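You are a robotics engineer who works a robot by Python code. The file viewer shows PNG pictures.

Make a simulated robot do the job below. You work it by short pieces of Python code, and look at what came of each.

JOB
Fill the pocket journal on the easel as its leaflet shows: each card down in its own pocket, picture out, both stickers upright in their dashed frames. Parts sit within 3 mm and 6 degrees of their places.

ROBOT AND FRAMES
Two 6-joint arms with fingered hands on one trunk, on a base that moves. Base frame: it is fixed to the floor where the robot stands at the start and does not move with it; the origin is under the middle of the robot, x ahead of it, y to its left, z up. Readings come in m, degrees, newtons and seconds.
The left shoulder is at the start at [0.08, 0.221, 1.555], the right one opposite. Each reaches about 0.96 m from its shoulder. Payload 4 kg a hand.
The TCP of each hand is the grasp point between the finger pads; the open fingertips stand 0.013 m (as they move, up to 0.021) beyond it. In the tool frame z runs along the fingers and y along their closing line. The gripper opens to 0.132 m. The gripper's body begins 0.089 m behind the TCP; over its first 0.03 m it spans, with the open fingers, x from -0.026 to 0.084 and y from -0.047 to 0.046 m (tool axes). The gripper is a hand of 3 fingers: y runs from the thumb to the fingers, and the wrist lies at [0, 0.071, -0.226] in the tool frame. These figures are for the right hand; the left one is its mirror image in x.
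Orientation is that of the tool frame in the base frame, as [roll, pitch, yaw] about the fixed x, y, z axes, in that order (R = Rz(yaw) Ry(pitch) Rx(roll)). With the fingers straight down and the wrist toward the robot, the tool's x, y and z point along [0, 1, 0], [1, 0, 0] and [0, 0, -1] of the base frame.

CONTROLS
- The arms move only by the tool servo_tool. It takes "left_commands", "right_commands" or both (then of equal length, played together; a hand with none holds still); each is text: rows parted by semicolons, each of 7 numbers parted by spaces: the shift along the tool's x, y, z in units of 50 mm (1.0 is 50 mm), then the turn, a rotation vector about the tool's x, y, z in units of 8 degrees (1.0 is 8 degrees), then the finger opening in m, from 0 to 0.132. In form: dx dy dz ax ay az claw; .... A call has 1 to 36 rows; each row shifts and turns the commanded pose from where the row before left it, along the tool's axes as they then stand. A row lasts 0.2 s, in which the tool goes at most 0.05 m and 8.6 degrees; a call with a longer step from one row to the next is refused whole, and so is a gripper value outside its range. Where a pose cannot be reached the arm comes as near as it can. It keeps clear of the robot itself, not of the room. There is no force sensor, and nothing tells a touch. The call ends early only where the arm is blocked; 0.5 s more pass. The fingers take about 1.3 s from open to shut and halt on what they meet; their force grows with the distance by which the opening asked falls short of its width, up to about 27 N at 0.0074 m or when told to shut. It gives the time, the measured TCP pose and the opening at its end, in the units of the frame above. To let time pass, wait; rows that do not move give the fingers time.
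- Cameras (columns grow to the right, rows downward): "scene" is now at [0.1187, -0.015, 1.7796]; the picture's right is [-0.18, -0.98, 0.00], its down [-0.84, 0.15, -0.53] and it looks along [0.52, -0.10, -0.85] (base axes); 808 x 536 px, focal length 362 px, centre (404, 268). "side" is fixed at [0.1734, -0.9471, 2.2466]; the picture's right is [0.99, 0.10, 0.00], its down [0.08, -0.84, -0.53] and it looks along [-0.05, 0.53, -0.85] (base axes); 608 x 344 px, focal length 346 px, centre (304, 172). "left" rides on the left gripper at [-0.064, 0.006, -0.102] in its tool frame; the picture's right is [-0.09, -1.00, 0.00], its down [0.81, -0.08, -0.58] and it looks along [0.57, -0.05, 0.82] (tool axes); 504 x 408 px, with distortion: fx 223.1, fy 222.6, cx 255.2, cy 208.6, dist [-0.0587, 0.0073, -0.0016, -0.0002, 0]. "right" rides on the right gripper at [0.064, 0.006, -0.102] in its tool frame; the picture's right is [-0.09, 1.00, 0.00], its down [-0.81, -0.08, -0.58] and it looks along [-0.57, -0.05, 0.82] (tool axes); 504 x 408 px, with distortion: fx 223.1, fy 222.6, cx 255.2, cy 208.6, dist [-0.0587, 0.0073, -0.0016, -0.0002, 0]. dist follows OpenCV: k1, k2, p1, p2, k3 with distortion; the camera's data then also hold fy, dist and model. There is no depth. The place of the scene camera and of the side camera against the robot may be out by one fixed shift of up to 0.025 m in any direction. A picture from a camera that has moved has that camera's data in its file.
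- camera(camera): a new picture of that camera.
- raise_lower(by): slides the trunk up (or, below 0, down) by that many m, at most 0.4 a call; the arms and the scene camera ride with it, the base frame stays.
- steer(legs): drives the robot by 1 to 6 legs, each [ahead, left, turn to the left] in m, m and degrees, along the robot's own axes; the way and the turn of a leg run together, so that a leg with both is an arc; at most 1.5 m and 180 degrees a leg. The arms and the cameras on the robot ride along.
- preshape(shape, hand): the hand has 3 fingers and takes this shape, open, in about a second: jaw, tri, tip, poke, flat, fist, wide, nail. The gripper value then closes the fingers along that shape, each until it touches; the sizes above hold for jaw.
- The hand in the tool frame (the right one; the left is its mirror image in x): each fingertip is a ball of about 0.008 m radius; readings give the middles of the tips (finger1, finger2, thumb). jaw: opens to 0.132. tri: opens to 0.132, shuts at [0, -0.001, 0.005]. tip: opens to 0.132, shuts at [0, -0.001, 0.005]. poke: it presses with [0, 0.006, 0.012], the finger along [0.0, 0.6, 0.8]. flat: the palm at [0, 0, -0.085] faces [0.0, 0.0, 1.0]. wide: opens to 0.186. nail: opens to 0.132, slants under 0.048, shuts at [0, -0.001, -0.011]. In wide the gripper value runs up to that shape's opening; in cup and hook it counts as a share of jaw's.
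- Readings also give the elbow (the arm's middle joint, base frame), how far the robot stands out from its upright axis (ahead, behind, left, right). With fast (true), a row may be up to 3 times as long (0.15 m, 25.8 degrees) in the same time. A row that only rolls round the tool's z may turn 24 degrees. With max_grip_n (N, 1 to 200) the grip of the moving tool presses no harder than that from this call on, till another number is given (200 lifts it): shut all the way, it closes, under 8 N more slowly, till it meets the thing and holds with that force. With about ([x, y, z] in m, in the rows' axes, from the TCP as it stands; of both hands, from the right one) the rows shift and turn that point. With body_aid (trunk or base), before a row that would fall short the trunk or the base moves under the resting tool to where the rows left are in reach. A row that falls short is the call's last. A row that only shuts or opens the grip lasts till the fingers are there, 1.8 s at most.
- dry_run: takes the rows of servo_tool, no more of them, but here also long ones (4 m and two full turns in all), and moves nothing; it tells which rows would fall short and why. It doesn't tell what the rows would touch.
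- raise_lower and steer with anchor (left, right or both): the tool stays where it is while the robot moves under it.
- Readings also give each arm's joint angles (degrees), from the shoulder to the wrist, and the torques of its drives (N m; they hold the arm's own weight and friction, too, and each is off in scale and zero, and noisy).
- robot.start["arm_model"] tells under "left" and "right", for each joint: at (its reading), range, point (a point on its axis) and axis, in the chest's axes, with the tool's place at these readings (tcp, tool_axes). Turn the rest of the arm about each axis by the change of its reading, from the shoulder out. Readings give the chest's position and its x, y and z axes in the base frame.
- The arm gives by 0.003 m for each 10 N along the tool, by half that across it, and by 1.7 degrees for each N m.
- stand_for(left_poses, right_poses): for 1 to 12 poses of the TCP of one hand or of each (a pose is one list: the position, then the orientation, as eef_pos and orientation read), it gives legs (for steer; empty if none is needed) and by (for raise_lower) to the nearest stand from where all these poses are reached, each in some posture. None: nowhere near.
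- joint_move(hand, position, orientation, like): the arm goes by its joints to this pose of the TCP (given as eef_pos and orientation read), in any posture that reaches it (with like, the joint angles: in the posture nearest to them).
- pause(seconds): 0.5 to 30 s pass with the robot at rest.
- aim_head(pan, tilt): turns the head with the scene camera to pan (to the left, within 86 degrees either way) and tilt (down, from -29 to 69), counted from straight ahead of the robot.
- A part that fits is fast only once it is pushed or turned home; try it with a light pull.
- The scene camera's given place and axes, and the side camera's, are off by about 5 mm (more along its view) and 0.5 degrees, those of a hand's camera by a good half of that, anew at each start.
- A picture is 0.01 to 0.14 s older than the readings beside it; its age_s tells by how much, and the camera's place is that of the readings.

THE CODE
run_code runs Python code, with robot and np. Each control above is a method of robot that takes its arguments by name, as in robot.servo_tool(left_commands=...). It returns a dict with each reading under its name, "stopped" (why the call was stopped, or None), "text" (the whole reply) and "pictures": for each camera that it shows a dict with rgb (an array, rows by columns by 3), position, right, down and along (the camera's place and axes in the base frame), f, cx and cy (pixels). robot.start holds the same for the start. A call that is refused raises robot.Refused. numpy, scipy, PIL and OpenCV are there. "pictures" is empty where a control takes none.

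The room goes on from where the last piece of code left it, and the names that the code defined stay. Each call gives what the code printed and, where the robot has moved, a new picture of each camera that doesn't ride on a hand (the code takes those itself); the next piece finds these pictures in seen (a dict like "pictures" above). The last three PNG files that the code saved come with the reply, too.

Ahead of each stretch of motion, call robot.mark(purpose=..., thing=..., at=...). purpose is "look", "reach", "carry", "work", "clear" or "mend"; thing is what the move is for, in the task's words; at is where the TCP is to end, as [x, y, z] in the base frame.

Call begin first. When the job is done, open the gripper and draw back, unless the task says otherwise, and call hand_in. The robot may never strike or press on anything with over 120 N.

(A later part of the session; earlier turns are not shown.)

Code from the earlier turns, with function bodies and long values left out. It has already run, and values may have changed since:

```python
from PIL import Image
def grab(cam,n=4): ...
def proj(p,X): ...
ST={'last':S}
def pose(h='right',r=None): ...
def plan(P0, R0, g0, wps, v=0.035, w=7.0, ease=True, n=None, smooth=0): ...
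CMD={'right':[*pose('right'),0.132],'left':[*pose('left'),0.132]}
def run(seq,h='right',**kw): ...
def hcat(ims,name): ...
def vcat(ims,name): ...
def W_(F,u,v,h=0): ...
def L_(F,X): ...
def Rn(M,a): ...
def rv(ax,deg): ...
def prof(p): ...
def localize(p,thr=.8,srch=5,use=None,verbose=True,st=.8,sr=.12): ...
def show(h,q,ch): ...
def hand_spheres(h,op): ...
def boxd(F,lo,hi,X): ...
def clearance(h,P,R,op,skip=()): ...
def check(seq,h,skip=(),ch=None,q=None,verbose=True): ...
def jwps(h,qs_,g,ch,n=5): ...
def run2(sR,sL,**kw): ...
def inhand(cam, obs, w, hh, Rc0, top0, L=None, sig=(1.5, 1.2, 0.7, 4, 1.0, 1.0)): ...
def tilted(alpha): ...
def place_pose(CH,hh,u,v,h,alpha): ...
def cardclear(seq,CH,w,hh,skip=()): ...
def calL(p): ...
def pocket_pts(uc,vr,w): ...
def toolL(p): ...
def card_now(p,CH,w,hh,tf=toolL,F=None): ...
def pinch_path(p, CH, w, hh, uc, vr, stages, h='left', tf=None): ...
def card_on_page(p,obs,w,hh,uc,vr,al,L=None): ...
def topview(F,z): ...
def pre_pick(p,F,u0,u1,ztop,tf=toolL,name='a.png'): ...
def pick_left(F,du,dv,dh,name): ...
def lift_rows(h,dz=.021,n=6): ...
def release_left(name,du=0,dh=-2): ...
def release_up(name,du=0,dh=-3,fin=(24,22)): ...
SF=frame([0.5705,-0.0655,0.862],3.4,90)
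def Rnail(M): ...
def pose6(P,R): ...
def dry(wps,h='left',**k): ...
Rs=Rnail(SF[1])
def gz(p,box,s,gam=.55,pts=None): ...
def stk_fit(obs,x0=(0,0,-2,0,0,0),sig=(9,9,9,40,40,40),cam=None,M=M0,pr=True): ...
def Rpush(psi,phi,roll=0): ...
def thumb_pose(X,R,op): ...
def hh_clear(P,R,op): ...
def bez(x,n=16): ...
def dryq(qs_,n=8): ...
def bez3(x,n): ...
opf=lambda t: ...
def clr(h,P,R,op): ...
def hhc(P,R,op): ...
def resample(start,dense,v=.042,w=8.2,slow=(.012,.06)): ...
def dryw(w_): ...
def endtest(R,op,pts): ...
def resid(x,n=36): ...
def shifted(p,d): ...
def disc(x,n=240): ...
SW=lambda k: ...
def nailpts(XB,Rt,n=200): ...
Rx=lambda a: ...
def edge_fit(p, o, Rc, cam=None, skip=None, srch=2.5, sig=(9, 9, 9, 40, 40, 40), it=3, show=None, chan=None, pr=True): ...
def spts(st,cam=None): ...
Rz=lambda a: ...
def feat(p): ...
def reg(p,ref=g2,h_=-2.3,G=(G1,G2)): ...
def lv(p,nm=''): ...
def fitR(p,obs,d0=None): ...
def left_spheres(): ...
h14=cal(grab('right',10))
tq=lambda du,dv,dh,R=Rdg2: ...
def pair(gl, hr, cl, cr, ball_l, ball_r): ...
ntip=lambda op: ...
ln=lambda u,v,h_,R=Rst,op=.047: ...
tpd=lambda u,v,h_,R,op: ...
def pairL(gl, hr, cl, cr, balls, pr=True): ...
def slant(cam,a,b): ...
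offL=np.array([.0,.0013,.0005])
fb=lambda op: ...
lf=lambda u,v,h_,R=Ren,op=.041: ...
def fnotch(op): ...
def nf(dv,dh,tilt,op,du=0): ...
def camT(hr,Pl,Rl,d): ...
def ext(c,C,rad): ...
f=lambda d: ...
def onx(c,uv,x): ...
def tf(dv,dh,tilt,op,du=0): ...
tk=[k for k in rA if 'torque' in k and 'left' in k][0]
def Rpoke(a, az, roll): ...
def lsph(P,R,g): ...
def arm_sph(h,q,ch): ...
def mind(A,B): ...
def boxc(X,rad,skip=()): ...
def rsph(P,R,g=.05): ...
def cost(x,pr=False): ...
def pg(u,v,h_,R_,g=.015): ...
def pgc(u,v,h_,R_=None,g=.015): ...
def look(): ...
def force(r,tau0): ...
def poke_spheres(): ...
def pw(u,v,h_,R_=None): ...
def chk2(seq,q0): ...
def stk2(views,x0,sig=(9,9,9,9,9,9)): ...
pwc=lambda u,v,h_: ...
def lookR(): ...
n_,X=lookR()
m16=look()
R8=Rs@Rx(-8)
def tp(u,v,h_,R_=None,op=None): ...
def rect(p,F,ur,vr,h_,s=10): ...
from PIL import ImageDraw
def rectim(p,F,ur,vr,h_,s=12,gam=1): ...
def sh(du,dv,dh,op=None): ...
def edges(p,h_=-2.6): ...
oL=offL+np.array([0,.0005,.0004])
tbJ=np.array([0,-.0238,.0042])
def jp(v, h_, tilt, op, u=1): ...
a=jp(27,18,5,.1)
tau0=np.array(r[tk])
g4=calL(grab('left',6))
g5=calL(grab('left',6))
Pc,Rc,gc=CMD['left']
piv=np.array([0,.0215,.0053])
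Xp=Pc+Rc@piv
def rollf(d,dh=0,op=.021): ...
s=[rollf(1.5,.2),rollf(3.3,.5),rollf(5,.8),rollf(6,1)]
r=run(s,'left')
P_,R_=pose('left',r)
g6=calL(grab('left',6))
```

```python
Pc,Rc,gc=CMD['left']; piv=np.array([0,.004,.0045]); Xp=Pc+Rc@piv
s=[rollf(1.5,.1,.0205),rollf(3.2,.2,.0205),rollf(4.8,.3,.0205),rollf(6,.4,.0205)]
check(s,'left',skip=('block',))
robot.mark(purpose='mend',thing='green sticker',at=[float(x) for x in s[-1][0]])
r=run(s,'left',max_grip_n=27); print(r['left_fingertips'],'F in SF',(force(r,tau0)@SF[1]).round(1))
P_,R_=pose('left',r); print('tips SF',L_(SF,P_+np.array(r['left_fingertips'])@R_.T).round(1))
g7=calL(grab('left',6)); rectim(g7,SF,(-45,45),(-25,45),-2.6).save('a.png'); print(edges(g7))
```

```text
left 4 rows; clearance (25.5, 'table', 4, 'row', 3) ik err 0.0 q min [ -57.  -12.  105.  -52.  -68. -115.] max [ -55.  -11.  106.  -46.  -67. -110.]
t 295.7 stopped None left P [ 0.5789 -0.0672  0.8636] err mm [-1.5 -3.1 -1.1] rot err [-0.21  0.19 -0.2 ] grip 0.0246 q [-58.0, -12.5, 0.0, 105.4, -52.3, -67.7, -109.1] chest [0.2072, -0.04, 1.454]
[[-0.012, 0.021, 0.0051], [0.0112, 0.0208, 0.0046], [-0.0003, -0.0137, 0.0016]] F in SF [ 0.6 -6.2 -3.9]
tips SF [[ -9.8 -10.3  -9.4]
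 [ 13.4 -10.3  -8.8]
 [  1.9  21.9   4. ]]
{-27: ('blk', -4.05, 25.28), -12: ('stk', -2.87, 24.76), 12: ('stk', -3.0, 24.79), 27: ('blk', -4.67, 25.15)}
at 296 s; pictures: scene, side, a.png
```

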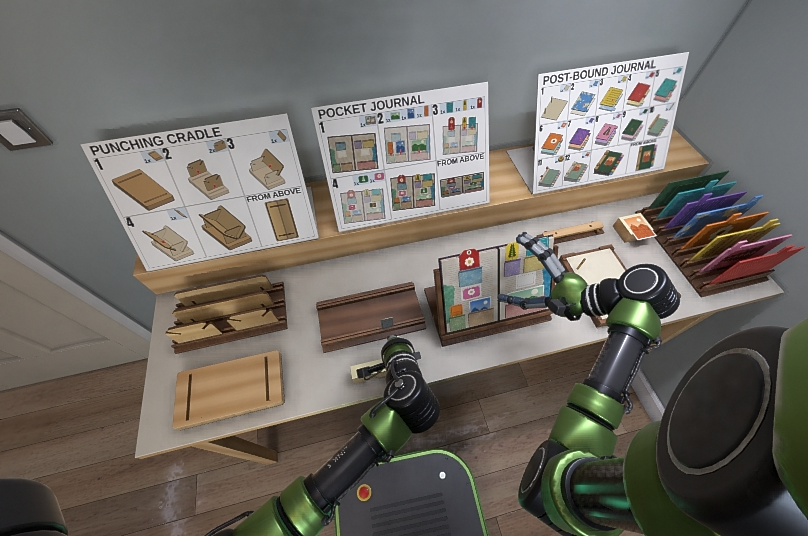

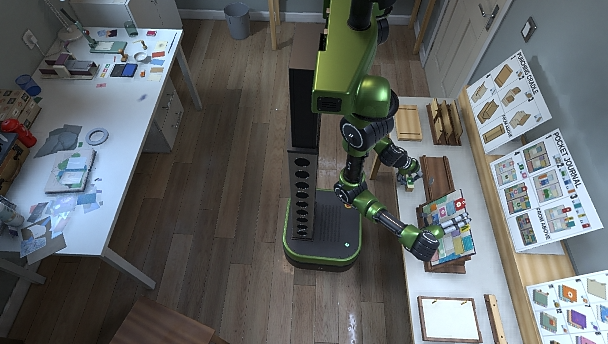

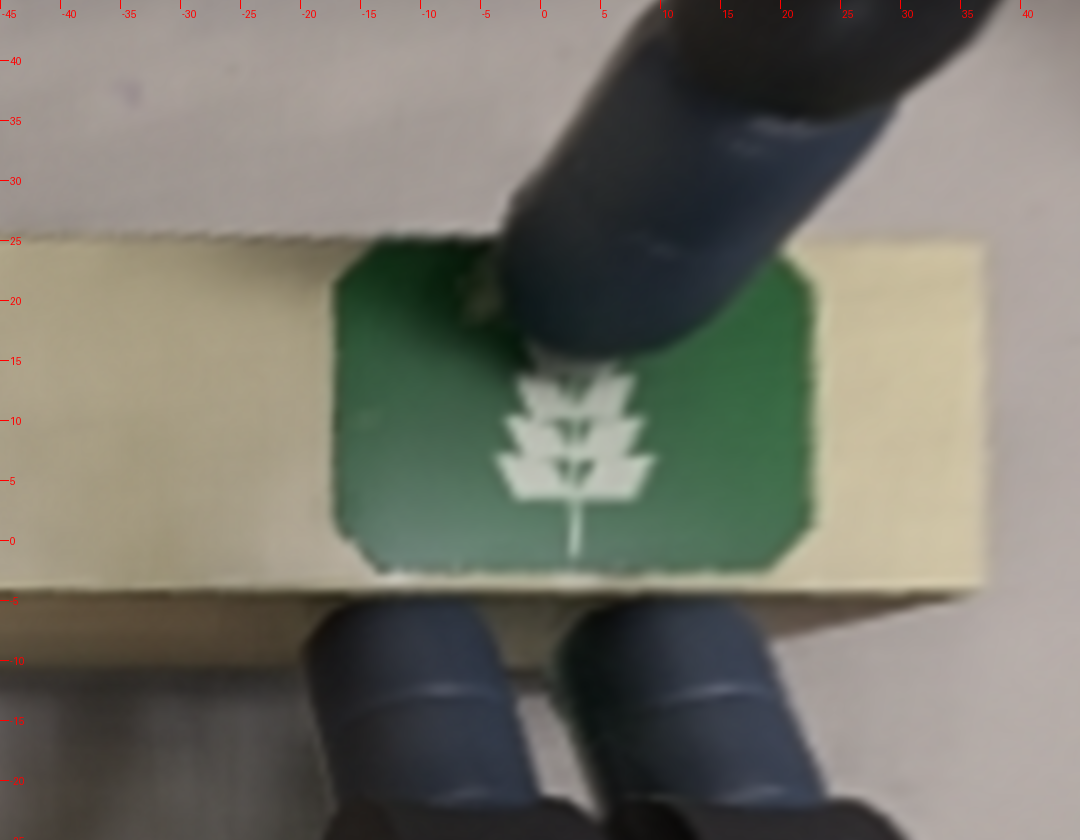

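```python
names=[k for k,v in globals().items() if isinstance(v,dict) and 'rgb' in v]
print(names)
Image.fromarray(n_['rgb']).resize((1008,816),Image.LANCZOS).save('a.png')
hcat([gz(m16,(190,155,240,245),10,gam=.45),gz(m16,(240,180,330,260),10,gam=.45)],'b.png')
```

```text
['pr', 'pl', 'sc0', 'sd0', 'r0', 'pA', 'pB', 'sc1', 'sd1', 'pC', 'hp', 'pD', 'tD', 'pE', 'pF', 'p', 'pG', 'tl', 'm', 'n_', 'pH', 'tH', 'pI', 'TC', 'pJ', 'pK', 'sdK', 'scK', 'r2', 'pL', 'hh', 'pM', 'g', 'pN', 'pO', 'pP', 'pQ', 'qN', 'qO', 'qQ', 'pR', 'pS', 'pT', 'pU', 'pV', 'l1', 'TL0', 'l3', 'l4', 'TL', 'c2', 'l5', 'q5', 'l6', 'q6', 'l7', 'q7', 'm1', 'm2', 'm3', 'q3', 'm4', 'q4', 'q5b', 'o1', 'o3', 'o4', 'o6', 't1', 't2', 't3', 't4', 'y1', 'y2', 'y3', 'y4', 'r1', 'r3', 'r4', 'r5', 'g1', 'g2', 'g3', 'sd', 'g4', 'g5', 'h2', 'g6', 'h3', 'g7', 'h4', 'g8', 'h5', 'g9', 'h6', 'g10', 'h7', 'g11', 'h8', 'g12', 'h9', 'g13', 'h10', 'g14', 'h11', 'g15', 'h12', 'g16', 'h13', 'g17', 'h14', 'g18', 'h15', 'g19', 'h16', 'g20', 'h17', 'g21', 'h18', 'g22', 'h19', 'k1', 'k2', 'h20', 'k3', 'h21', 'k4', 'h22', 'k5', 'h23', 'k6', 'h24', 'k7', 'h25', 'k8', 'h26', 'cT', 'k9', 'h27', 'k10', 'h28', 'k11', 'h29', 'k12', 'h30', 'k13', 'h31', 'k14', 'h32', 'k15', 'h33', 'k16', 'h34', 'k17', 'h35', 'k18', 'h36', 'k19', 'h37', 'k20', 'h38', 'k21', 'h39', 'k22', 'h40', 'k23', 'h41', 'k24', 'h42', 'k25', 'h43', 'k26', 'h44', 'k27', 'h45', 'k28', 'h46', 'k29', 'h47', 'k30', 'h48', 'n1', 'm1l', 'n2', 'n3', 'n4', 'm5', 'n5', 'pp', 'nn', 'nl', 'm6', 'n6', 'm7', 'n7', 'm8', 'n8', 'n9', 'm9', 'n10', 'n10l', 'mm_', 'n11', 'm10', 'n12', 'm11', 'n13', 'm12', 'n14', 'm13', 'n15', 'm14', 'n16', 'm15', 'm16']
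at 296 s; pictures: a.png, b.png
```

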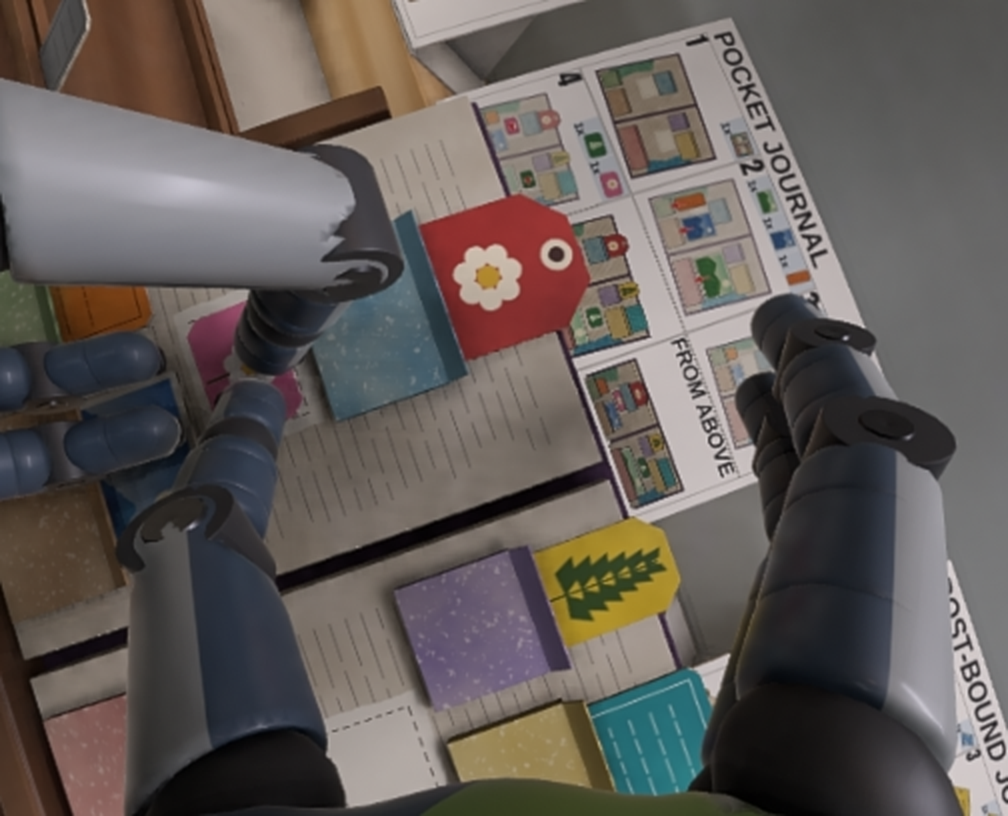

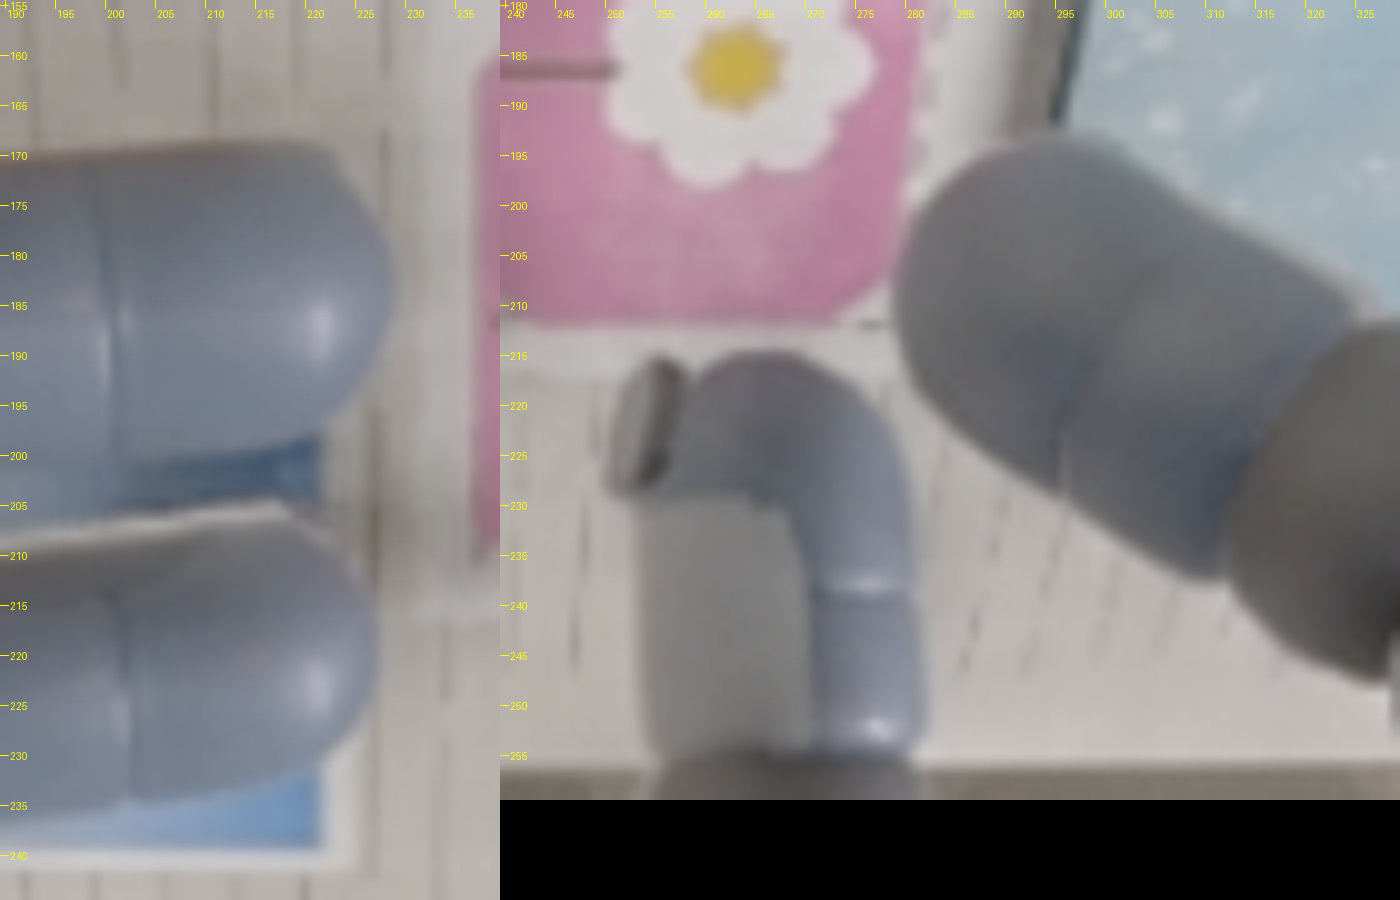

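```python
ims=[]
for k in ['h3','h8','h14','h19','h24','h30','h36','h42','h47']:
    p=globals()[k]; c=proj(p,W_(SF,-30 if int(k[1:])>8 else 0,10,0))[0]
    I=Image.fromarray((255*(p['rgb']/255.)**.6).astype(np.uint8)).crop((int(c[0]-80),int(c[1]-60),int(c[0]+80),int(c[1]+50))).resize((480,330),Image.LANCZOS)
    ImageDraw.Draw(I).text((4,4),k,fill='red'); ims.append(I)
o=Image.new('RGB',(1440,990))
for i,I in enumerate(ims): o.paste(I,((i%3)*480,(i//3)*330))
o.save('a.png')
```

```text
at 296 s; pictures: a.png
```

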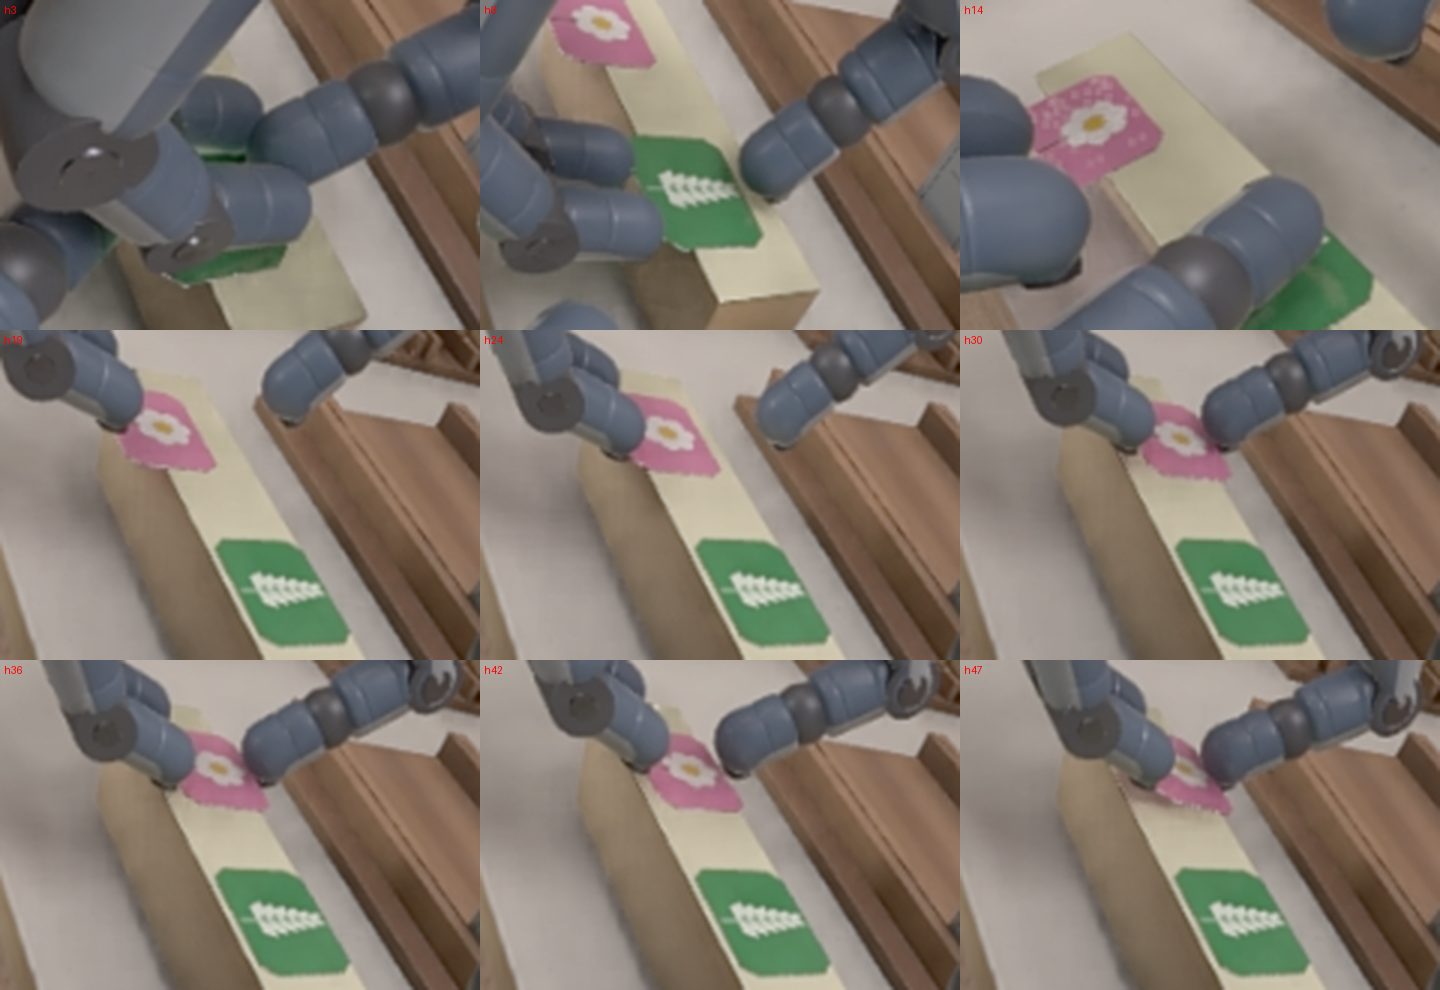

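```python
p=h14; c=proj(p,W_(SF,-30,10,0))[0]; print(c)
hcat([gz(p,(int(c[0]-75),int(c[1]+5),int(c[0]-25),int(c[1]+50)),14,gam=.45),gz(p,(int(c[0]+35),int(c[1]-75),int(c[0]+85),int(c[1]-30)),14,gam=.45)],'a.png')
ims=[]
for k in ['h19','h30','h42']:
    p=globals()[k]; c=proj(p,W_(SF,-30,10,0))[0]
    ims.append(gz(p,(int(c[0]-55),int(c[1]-45),int(c[0]+45),int(c[1]-10)),13,gam=.45))
vcat(ims,'b.png')
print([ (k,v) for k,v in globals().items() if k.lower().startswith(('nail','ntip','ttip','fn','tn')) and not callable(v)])
```

```text
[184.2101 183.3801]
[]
at 296 s; pictures: a.png, b.png
```

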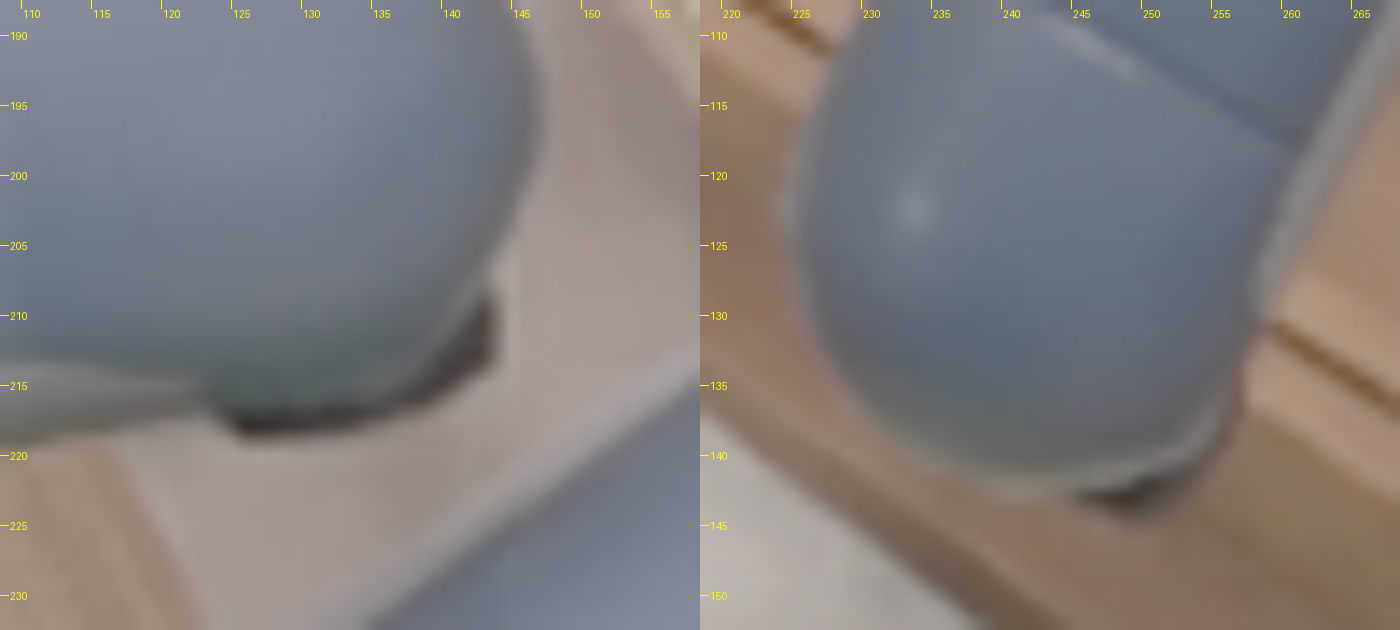

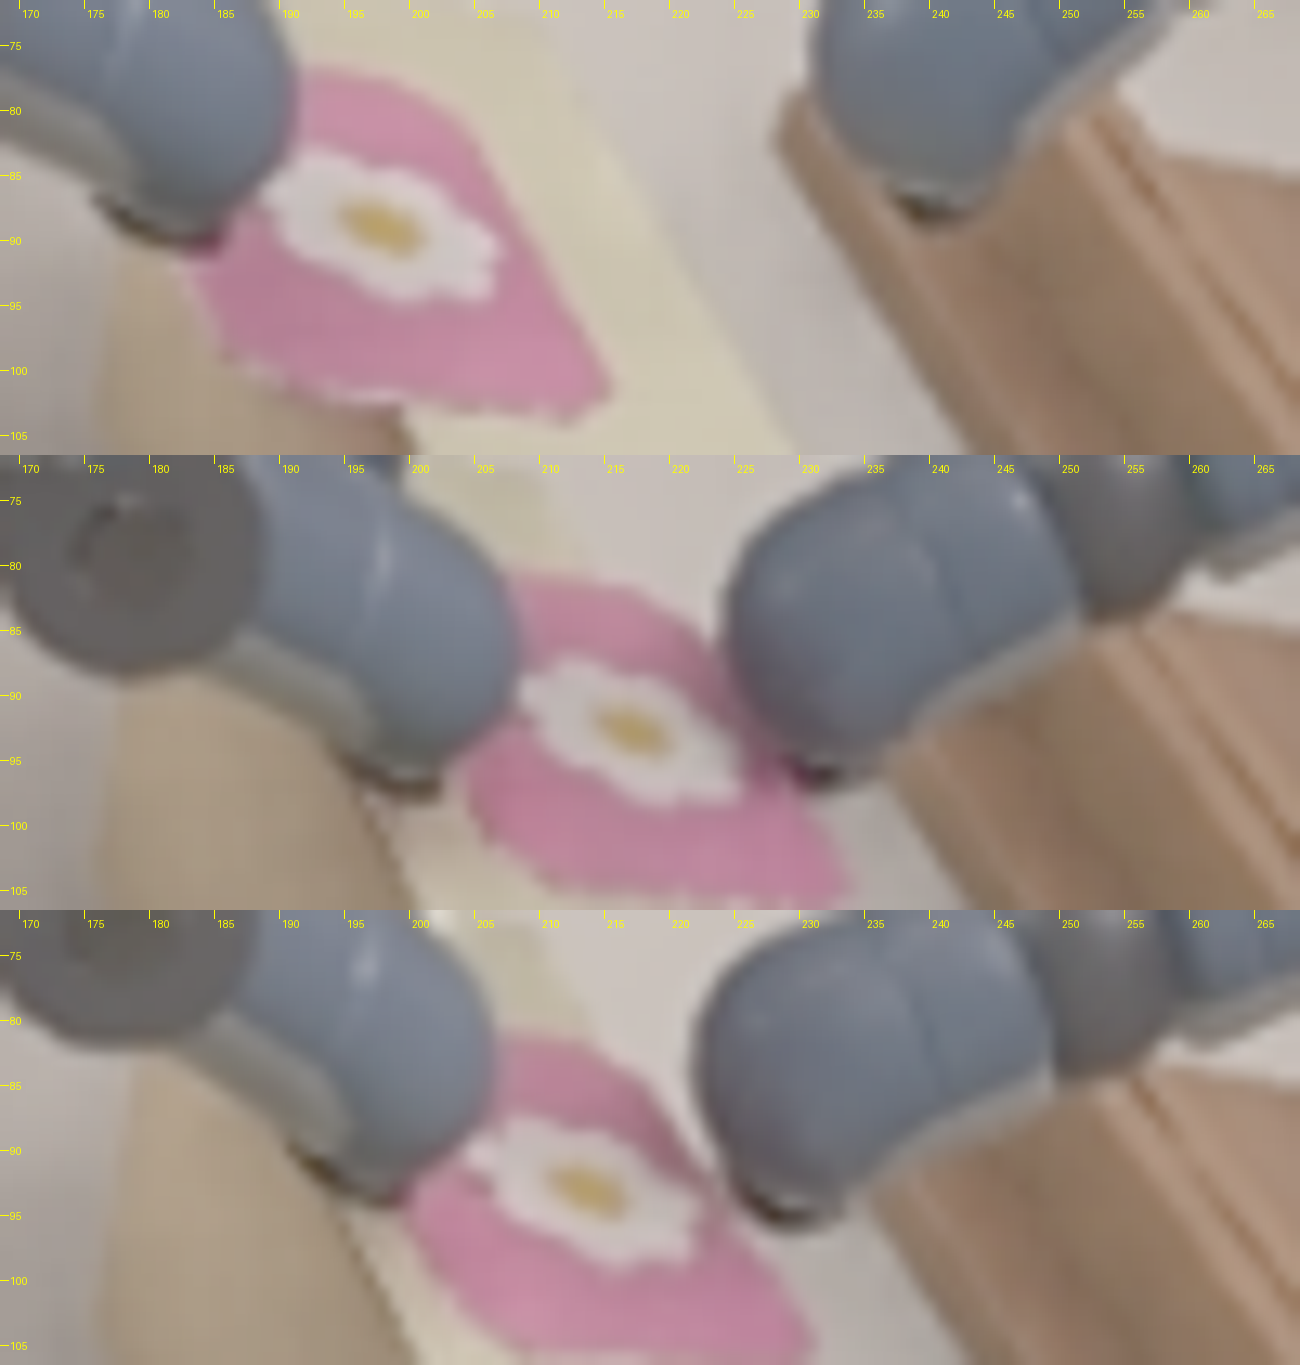

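```python
Pc,Rc,gc=CMD['left']
s=[(Pc,Rc,.032),(Pc+[0,0,.002],Rc@Rx(-1),.046)]+plan(Pc+[0,0,.002],Rc@Rx(-1),.046,[(W_(SF,1.2,6,14)+oL,Rs@Rx(8),.07),(W_(SF,1.2,2,20)+oL,Rs,.09)],n=4)
check(s,'left',skip=('block',))
robot.mark(purpose='mend',thing='green sticker',at=[float(x) for x in W_(SF,1,17,-3)])
r=run(s,'left',max_grip_n=20)
r=robot.preshape(shape='nail',hand='left'); ST['last']=r; CMD['left'][2]=.132; print(r['stopped'],r['left_grip_width'],r['left_fingertips'])
opN=.04
def nt(v,h_,tilt=0,op=opN,u=1,opr=None):   # finger nail tips at v,h
    R_=Rs@Rx(tilt); return (W_(SF,u,v,h_)-R_@np.array([0,(op if opr is None else opr)/2+.004,-.0005])+oL,R_,op)
s=plan(*CMD['left'],[nt(-16,17,0,.06,opr=.04),nt(-11,10,0,.04),nt(-8.5,1.5)],n=7)
r=run(s,'left'); print(r['left_fingertips'])
P_,R_=pose('left',r); print('tips SF',L_(SF,P_+np.array(r['left_fingertips'])@R_.T).round(1))
tau0=np.array(r[tk])
w1=calL(grab('left',6)); rectim(w1,SF,(-45,45),(-25,45),-2.6).save('a.png'); print(edges(w1))
```

```text
left 6 rows; clearance (23.9, 'table', 4, 'row', 0) ik err 0.0 q min [ -57.  -12.  105.  -52.  -76. -127.] max [ -49.   -7.  109.  -31.  -67. -110.]
t 298.0 stopped None left P [ 0.5714 -0.0666  0.8827] err mm [-1.2 -1.8 -0.2] rot err [-0.2  -0.01 -0.  ] grip 0.0882 q [-49.7, -8.0, 0.0, 109.4, -31.7, -76.6, -126.5] chest [0.208, -0.0406, 1.4547]
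None 0.1309 [[-0.0111, 0.0741, 0.0049], [0.0129, 0.0741, 0.0043], [-0.0006, -0.0751, 0.0041]]
t 300.7 stopped None left P [ 0.5861 -0.0653  0.8629] err mm [ 0.1 -1.5 -1. ] rot err [-0.11  0.09 -0.  ] grip 0.0404 q [-47.7, -6.7, 0.0, 104.9, -31.4, -73.0, -126.5] chest [0.2081, -0.0407, 1.4547]
[[-0.0122, 0.0286, -0.0116], [0.0124, 0.0292, -0.0097], [0.0003, -0.0299, -0.0115]]
tips SF [[-11.5 -13.   12.5]
 [ 13.1 -13.6  10.7]
 [  1.   45.5  12.3]]
{-27: ('blk', -5.05, 24.51), -12: ('stk', -3.74, 24.19), 12: ('stk', -3.68, 24.16), 27: ('blk', -5.05, 24.5)}
at 301 s; pictures: scene, side, a.png
```

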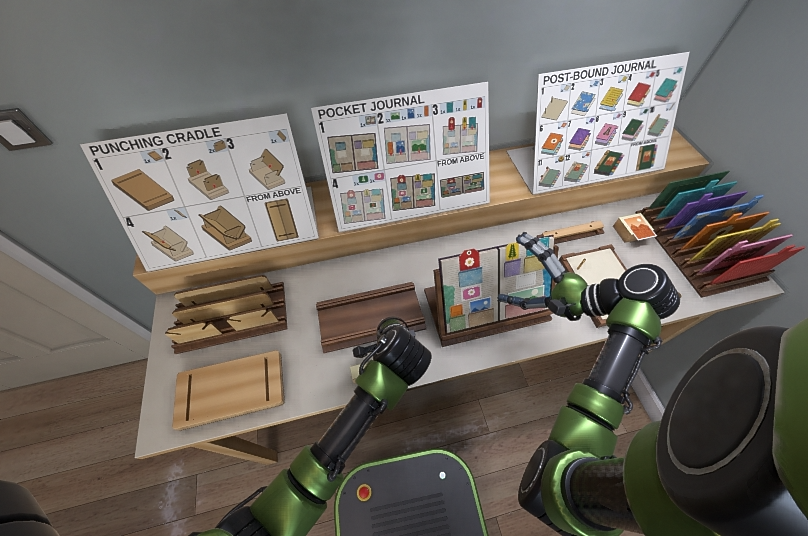

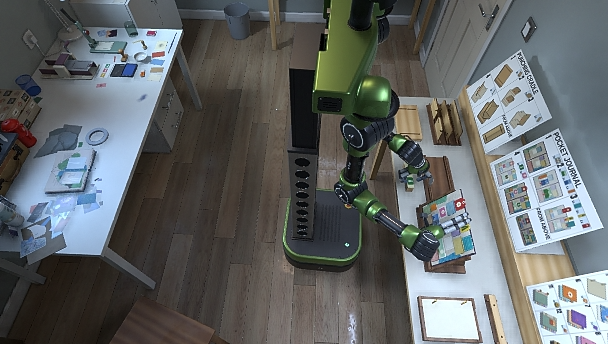

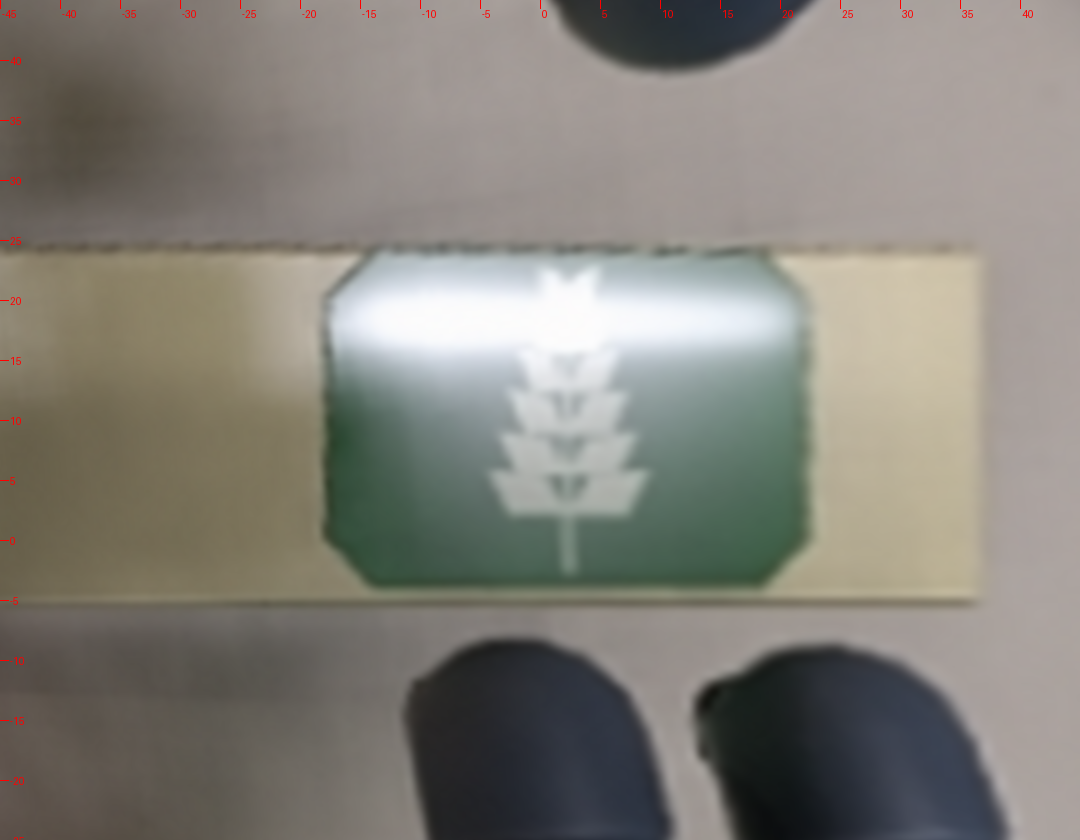

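```python
s=plan(*CMD['left'],[nt(-7,-4.2,u=0.5),nt(-2.7,-4.9,u=0.5)],n=5)
robot.mark(purpose='mend',thing='green sticker',at=[float(x) for x in s[-1][0]])
r=run(s,'left'); print(r['left_fingertips'],'F in SF',(force(r,tau0)@SF[1]).round(1))
P_,R_=pose('left',r); print('tips SF',L_(SF,P_+np.array(r['left_fingertips'])@R_.T).round(1))
w2=calL(grab('left',8)); rectim(w2,SF,(-25,35),(-20,12),-2.8,s=22,gam=.55).save('a.png'); print(edges(w2), L_(SF,w2['position']))
```

```text
t 301.9 stopped None left P [ 0.5903 -0.0645  0.8563] err mm [-1.5 -1.6 -1.2] rot err [-0.11  0.09 -0.  ] grip 0.0406 q [-47.1, -6.4, 0.0, 103.6, -31.3, -71.8, -126.4] chest [0.2081, -0.0407, 1.4547]
[[-0.0122, 0.0286, -0.0116], [0.0121, 0.0283, -0.0097], [0.0003, -0.0298, -0.0122]] F in SF [-0.1 -0.7 -0.3]
tips SF [[-12.   -8.8   5.9]
 [ 12.3  -8.5   4.1]
 [  0.5  49.6   6.4]]
{-27: ('blk', -3.32, 26.02), -12: ('stk', -1.6, 24.95), 12: ('stk', -1.88, 25.72), 27: ('blk', -5.28, 25.96)} [-66.0881  15.4546 101.987 ]
at 302 s; pictures: scene, side, a.png
```

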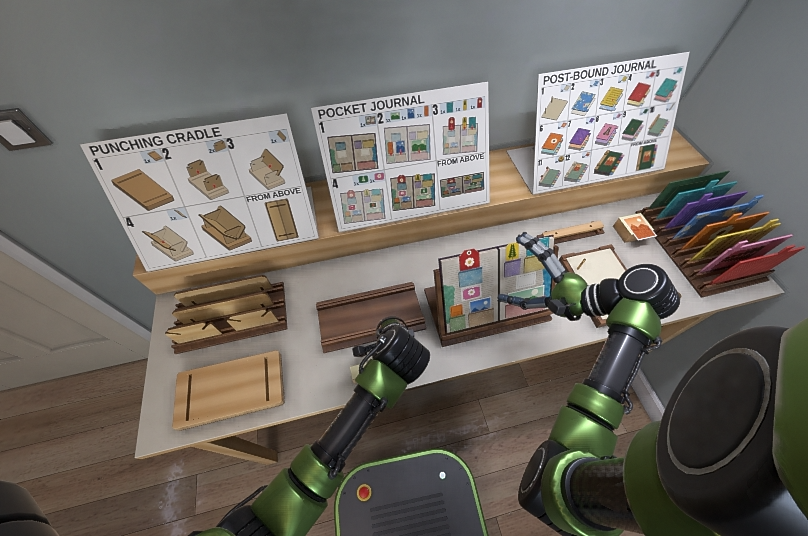

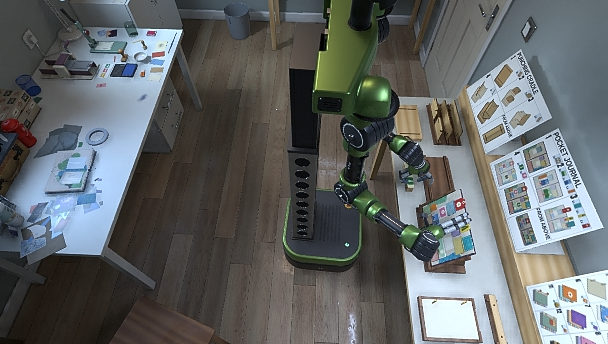

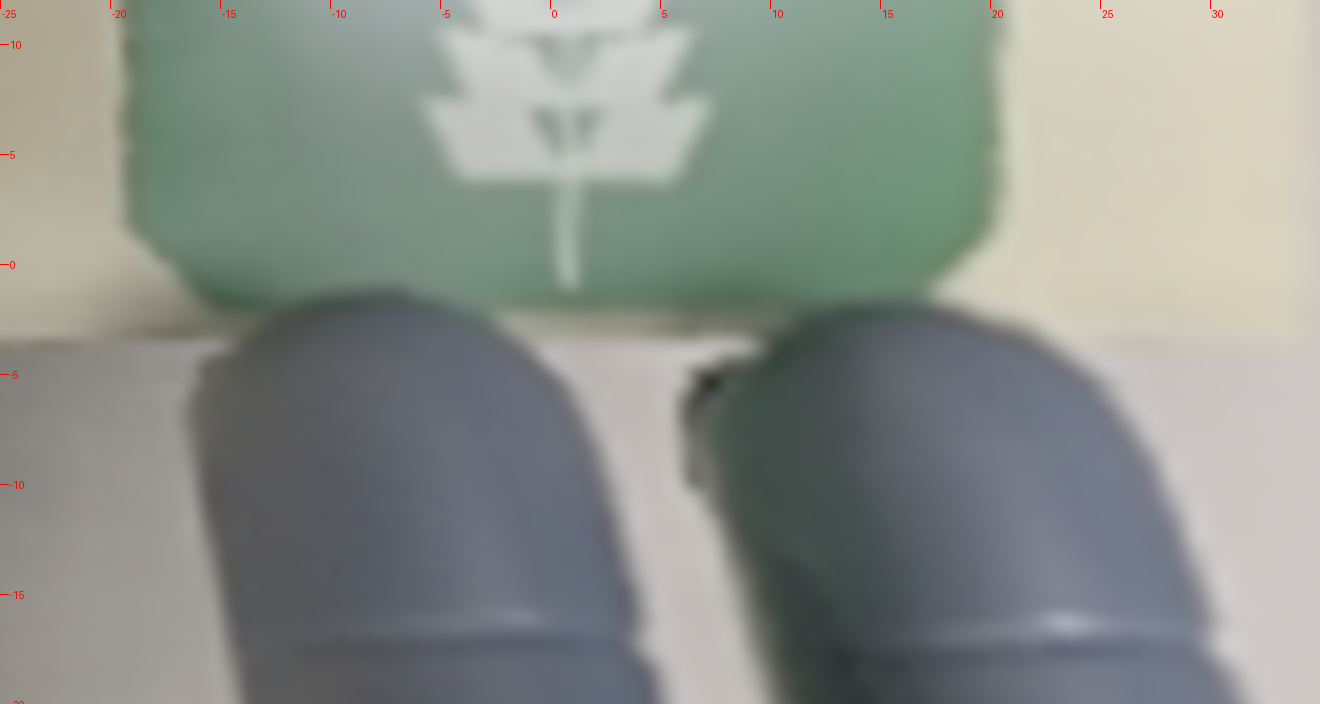

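```python
s=[nt(-2.7,-3.2,u=.5),nt(-2.2,-1.6,u=.5),nt(-1.0,-1.4,u=.5),nt(-.9,-2.4,u=.5)]
robot.mark(purpose='mend',thing='green sticker',at=[float(x) for x in s[-1][0]])
r=run(s,'left'); print(r['left_fingertips'],'F in SF',(force(r,tau0)@SF[1]).round(1))
P_,R_=pose('left',r); print('tips SF',L_(SF,P_+np.array(r['left_fingertips'])@R_.T).round(1))
w3=calL(grab('left',8)); rectim(w3,SF,(-25,35),(-20,12),-2.8,s=22,gam=.55).save('a.png'); print(edges(w3), L_(SF,w3['position']))
```

```text
t 303.2 stopped None left P [ 0.5918 -0.0638  0.8581] err mm [-1.8 -1.  -1.9] rot err [-0.11  0.09  0.1 ] grip 0.0402 q [-46.7, -6.2, 0.0, 103.8, -31.1, -72.0, -127.0] chest [0.2081, -0.0407, 1.4547]
[[-0.0122, 0.0286, -0.0116], [0.0114, 0.0287, -0.0095], [0.0003, -0.0298, -0.0122]] F in SF [ 0.1 -0.1  0.7]
tips SF [[-12.6  -7.2   7.7]
 [ 11.   -7.3   5.7]
 [ -0.2  51.2   8.2]]
{-27: ('blk', -5.17, 24.51), -12: ('stk', -0.82, 23.29), 12: ('stk', -1.19, 23.88), 27: ('blk', -3.75, 24.44)} [-67.309   16.9209 106.0867]
at 303 s; pictures: scene, side, a.png
```

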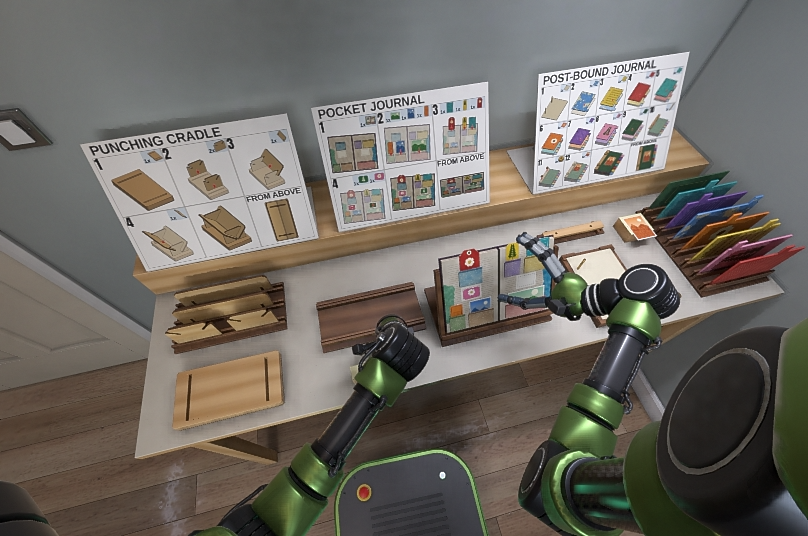

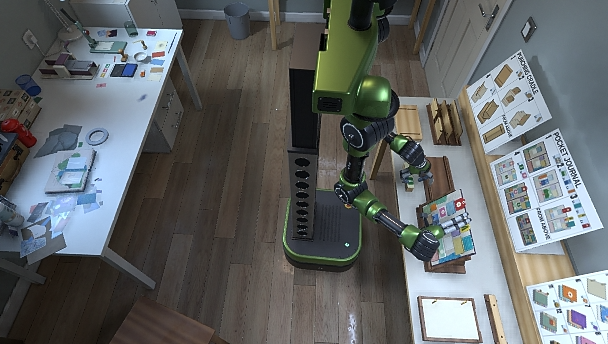

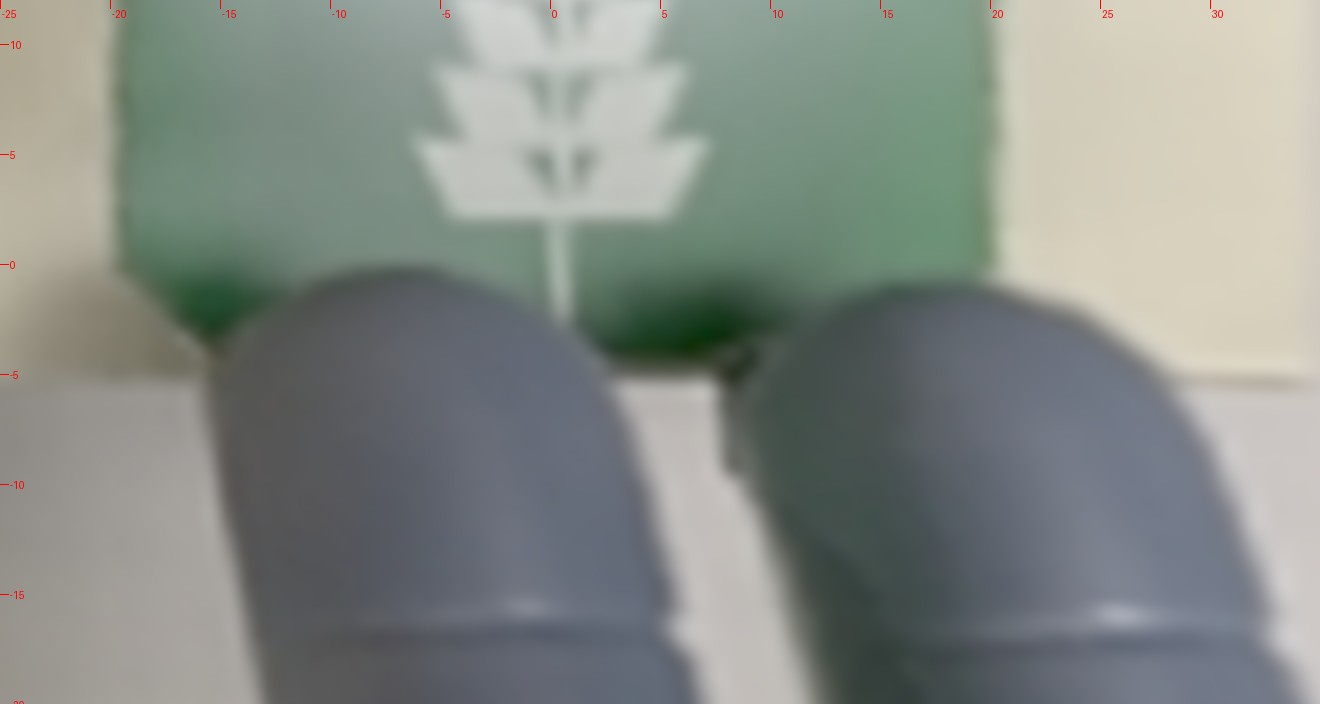

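```python
s=[nt(-2.0,-2.5,u=.8),nt(-2.2,-3.0,u=1)]
robot.mark(purpose='mend',thing='green sticker',at=[float(x) for x in s[-1][0]])
r=run(s,'left'); print(r['left_fingertips'],'F in SF',(force(r,tau0)@SF[1]).round(1))
def show(name='a.png',n=8):
    w=calL(grab('left',n)); e=edges(w); off=np.mean([e[-27][2],e[27][2]])-24.9
    F=(W_(SF,0,off,0),SF[1]); rectim(w,F,(-25,35),(-16,28),-2.8,s=20,gam=.55).save(name); print(e,'off',round(off,2))
    P_,R_=pose('left',r); print('tips SF',L_(SF,P_+np.array(r['left_fingertips'])@R_.T).round(1).tolist()); return w
w4=show()
```

```text
t 303.8 stopped None left P [ 0.5913 -0.0659  0.8584] err mm [-1.  -2.5 -1. ] rot err [-0.11  0.09 -0.  ] grip 0.0402 q [-47.0, -6.2, 0.0, 103.7, -31.2, -72.0, -126.7] chest [0.2081, -0.0407, 1.4547]
[[-0.0122, 0.0286, -0.0116], [0.0118, 0.0279, -0.0098], [0.0003, -0.0298, -0.0122]] F in SF [-0.   0.7 -1.1]
{-27: ('blk', -4.64, 25.17), -12: ('stk', -2.64, 23.5), 12: ('stk', -2.13, 24.47), 27: ('blk', -3.27, 25.16)} off 0.27
tips SF [[-10.6, -7.8, 8.0], [13.4, -7.1, 6.3], [1.9, 50.6, 8.5]]
at 304 s; pictures: scene, side, a.png
```

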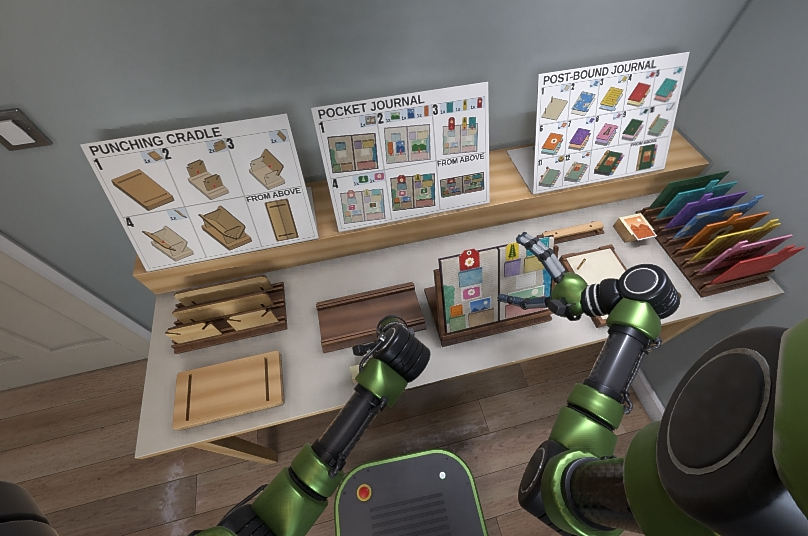

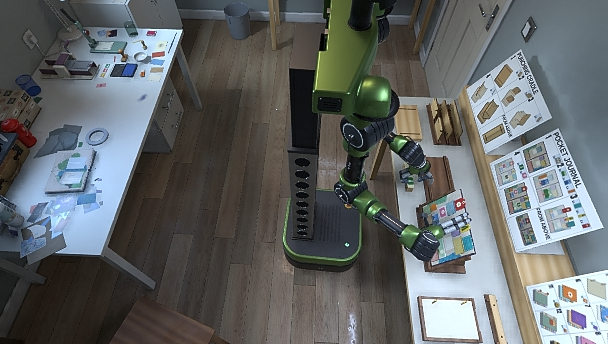

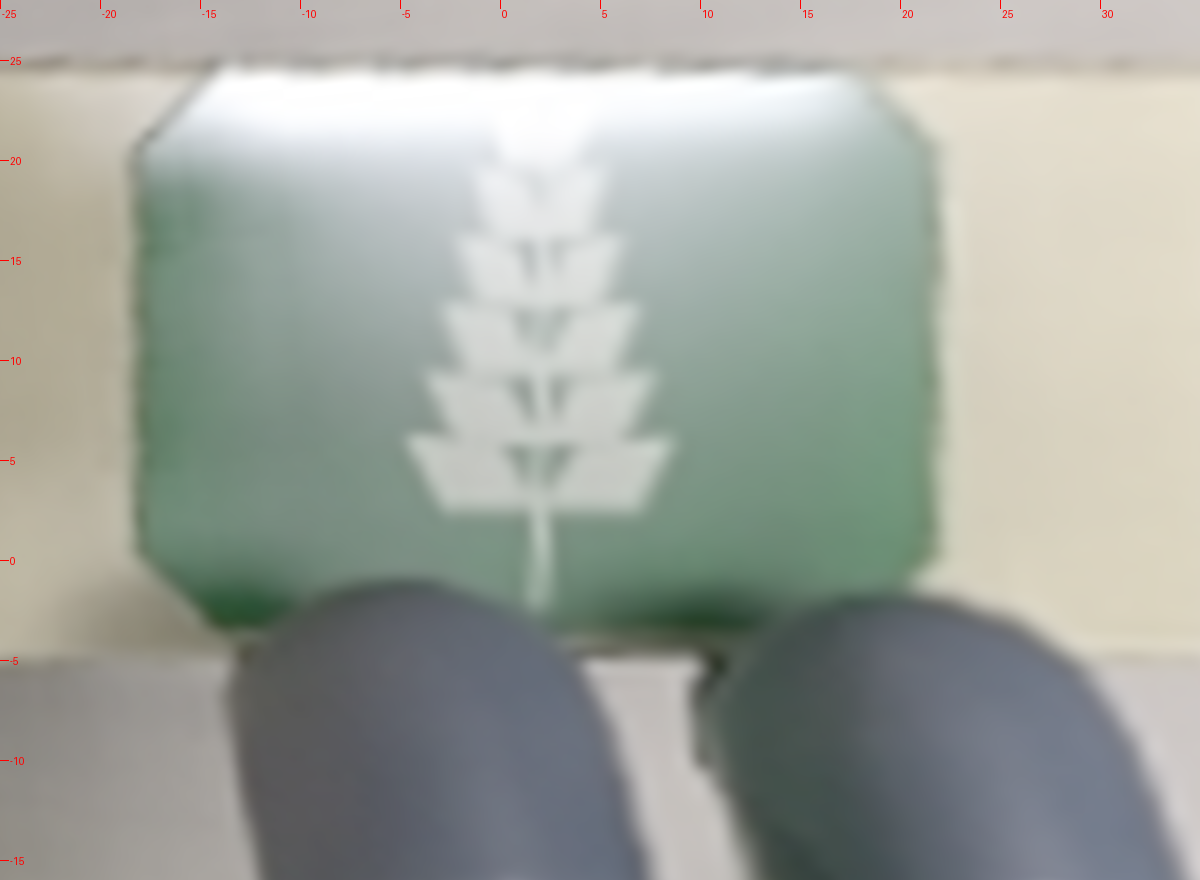

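```python
s=[nt(-1.8,-3.5,u=1),nt(-1.7,-4.5,u=1),nt(-1.4,-6,u=1),nt(-.6,-7.5,u=1),nt(.4,-8,u=1)]
robot.mark(purpose='mend',thing='green sticker',at=[float(x) for x in s[-1][0]])
r=run(s,'left'); print(r['left_fingertips'],'F in SF',(force(r,tau0)@SF[1]).round(1))
w5=show()
```

```text
t 304.9 stopped None left P [ 0.5936 -0.0657  0.8562] err mm [-1.3 -2.4  1.8] rot err [-0.02  0.3  -0.1 ] grip 0.0415 q [-46.6, -5.9, 0.0, 103.0, -30.8, -71.6, -127.0] chest [0.2068, -0.0406, 1.4543]
[[-0.0122, 0.0286, -0.0116], [0.0118, 0.0292, -0.0106], [0.0003, -0.0298, -0.0122]] F in SF [-1.3 -5.4  8. ]
{-27: ('blk', -3.72, 25.31), -12: ('stk', -1.03, 25.01), 12: ('stk', -1.77, 24.78), 27: ('blk', -3.64, 25.21)} off 0.36
tips SF [[-10.7, -5.5, 5.9], [13.3, -6.1, 5.0], [1.9, 52.9, 6.2]]
at 305 s; pictures: scene, side, a.png
```

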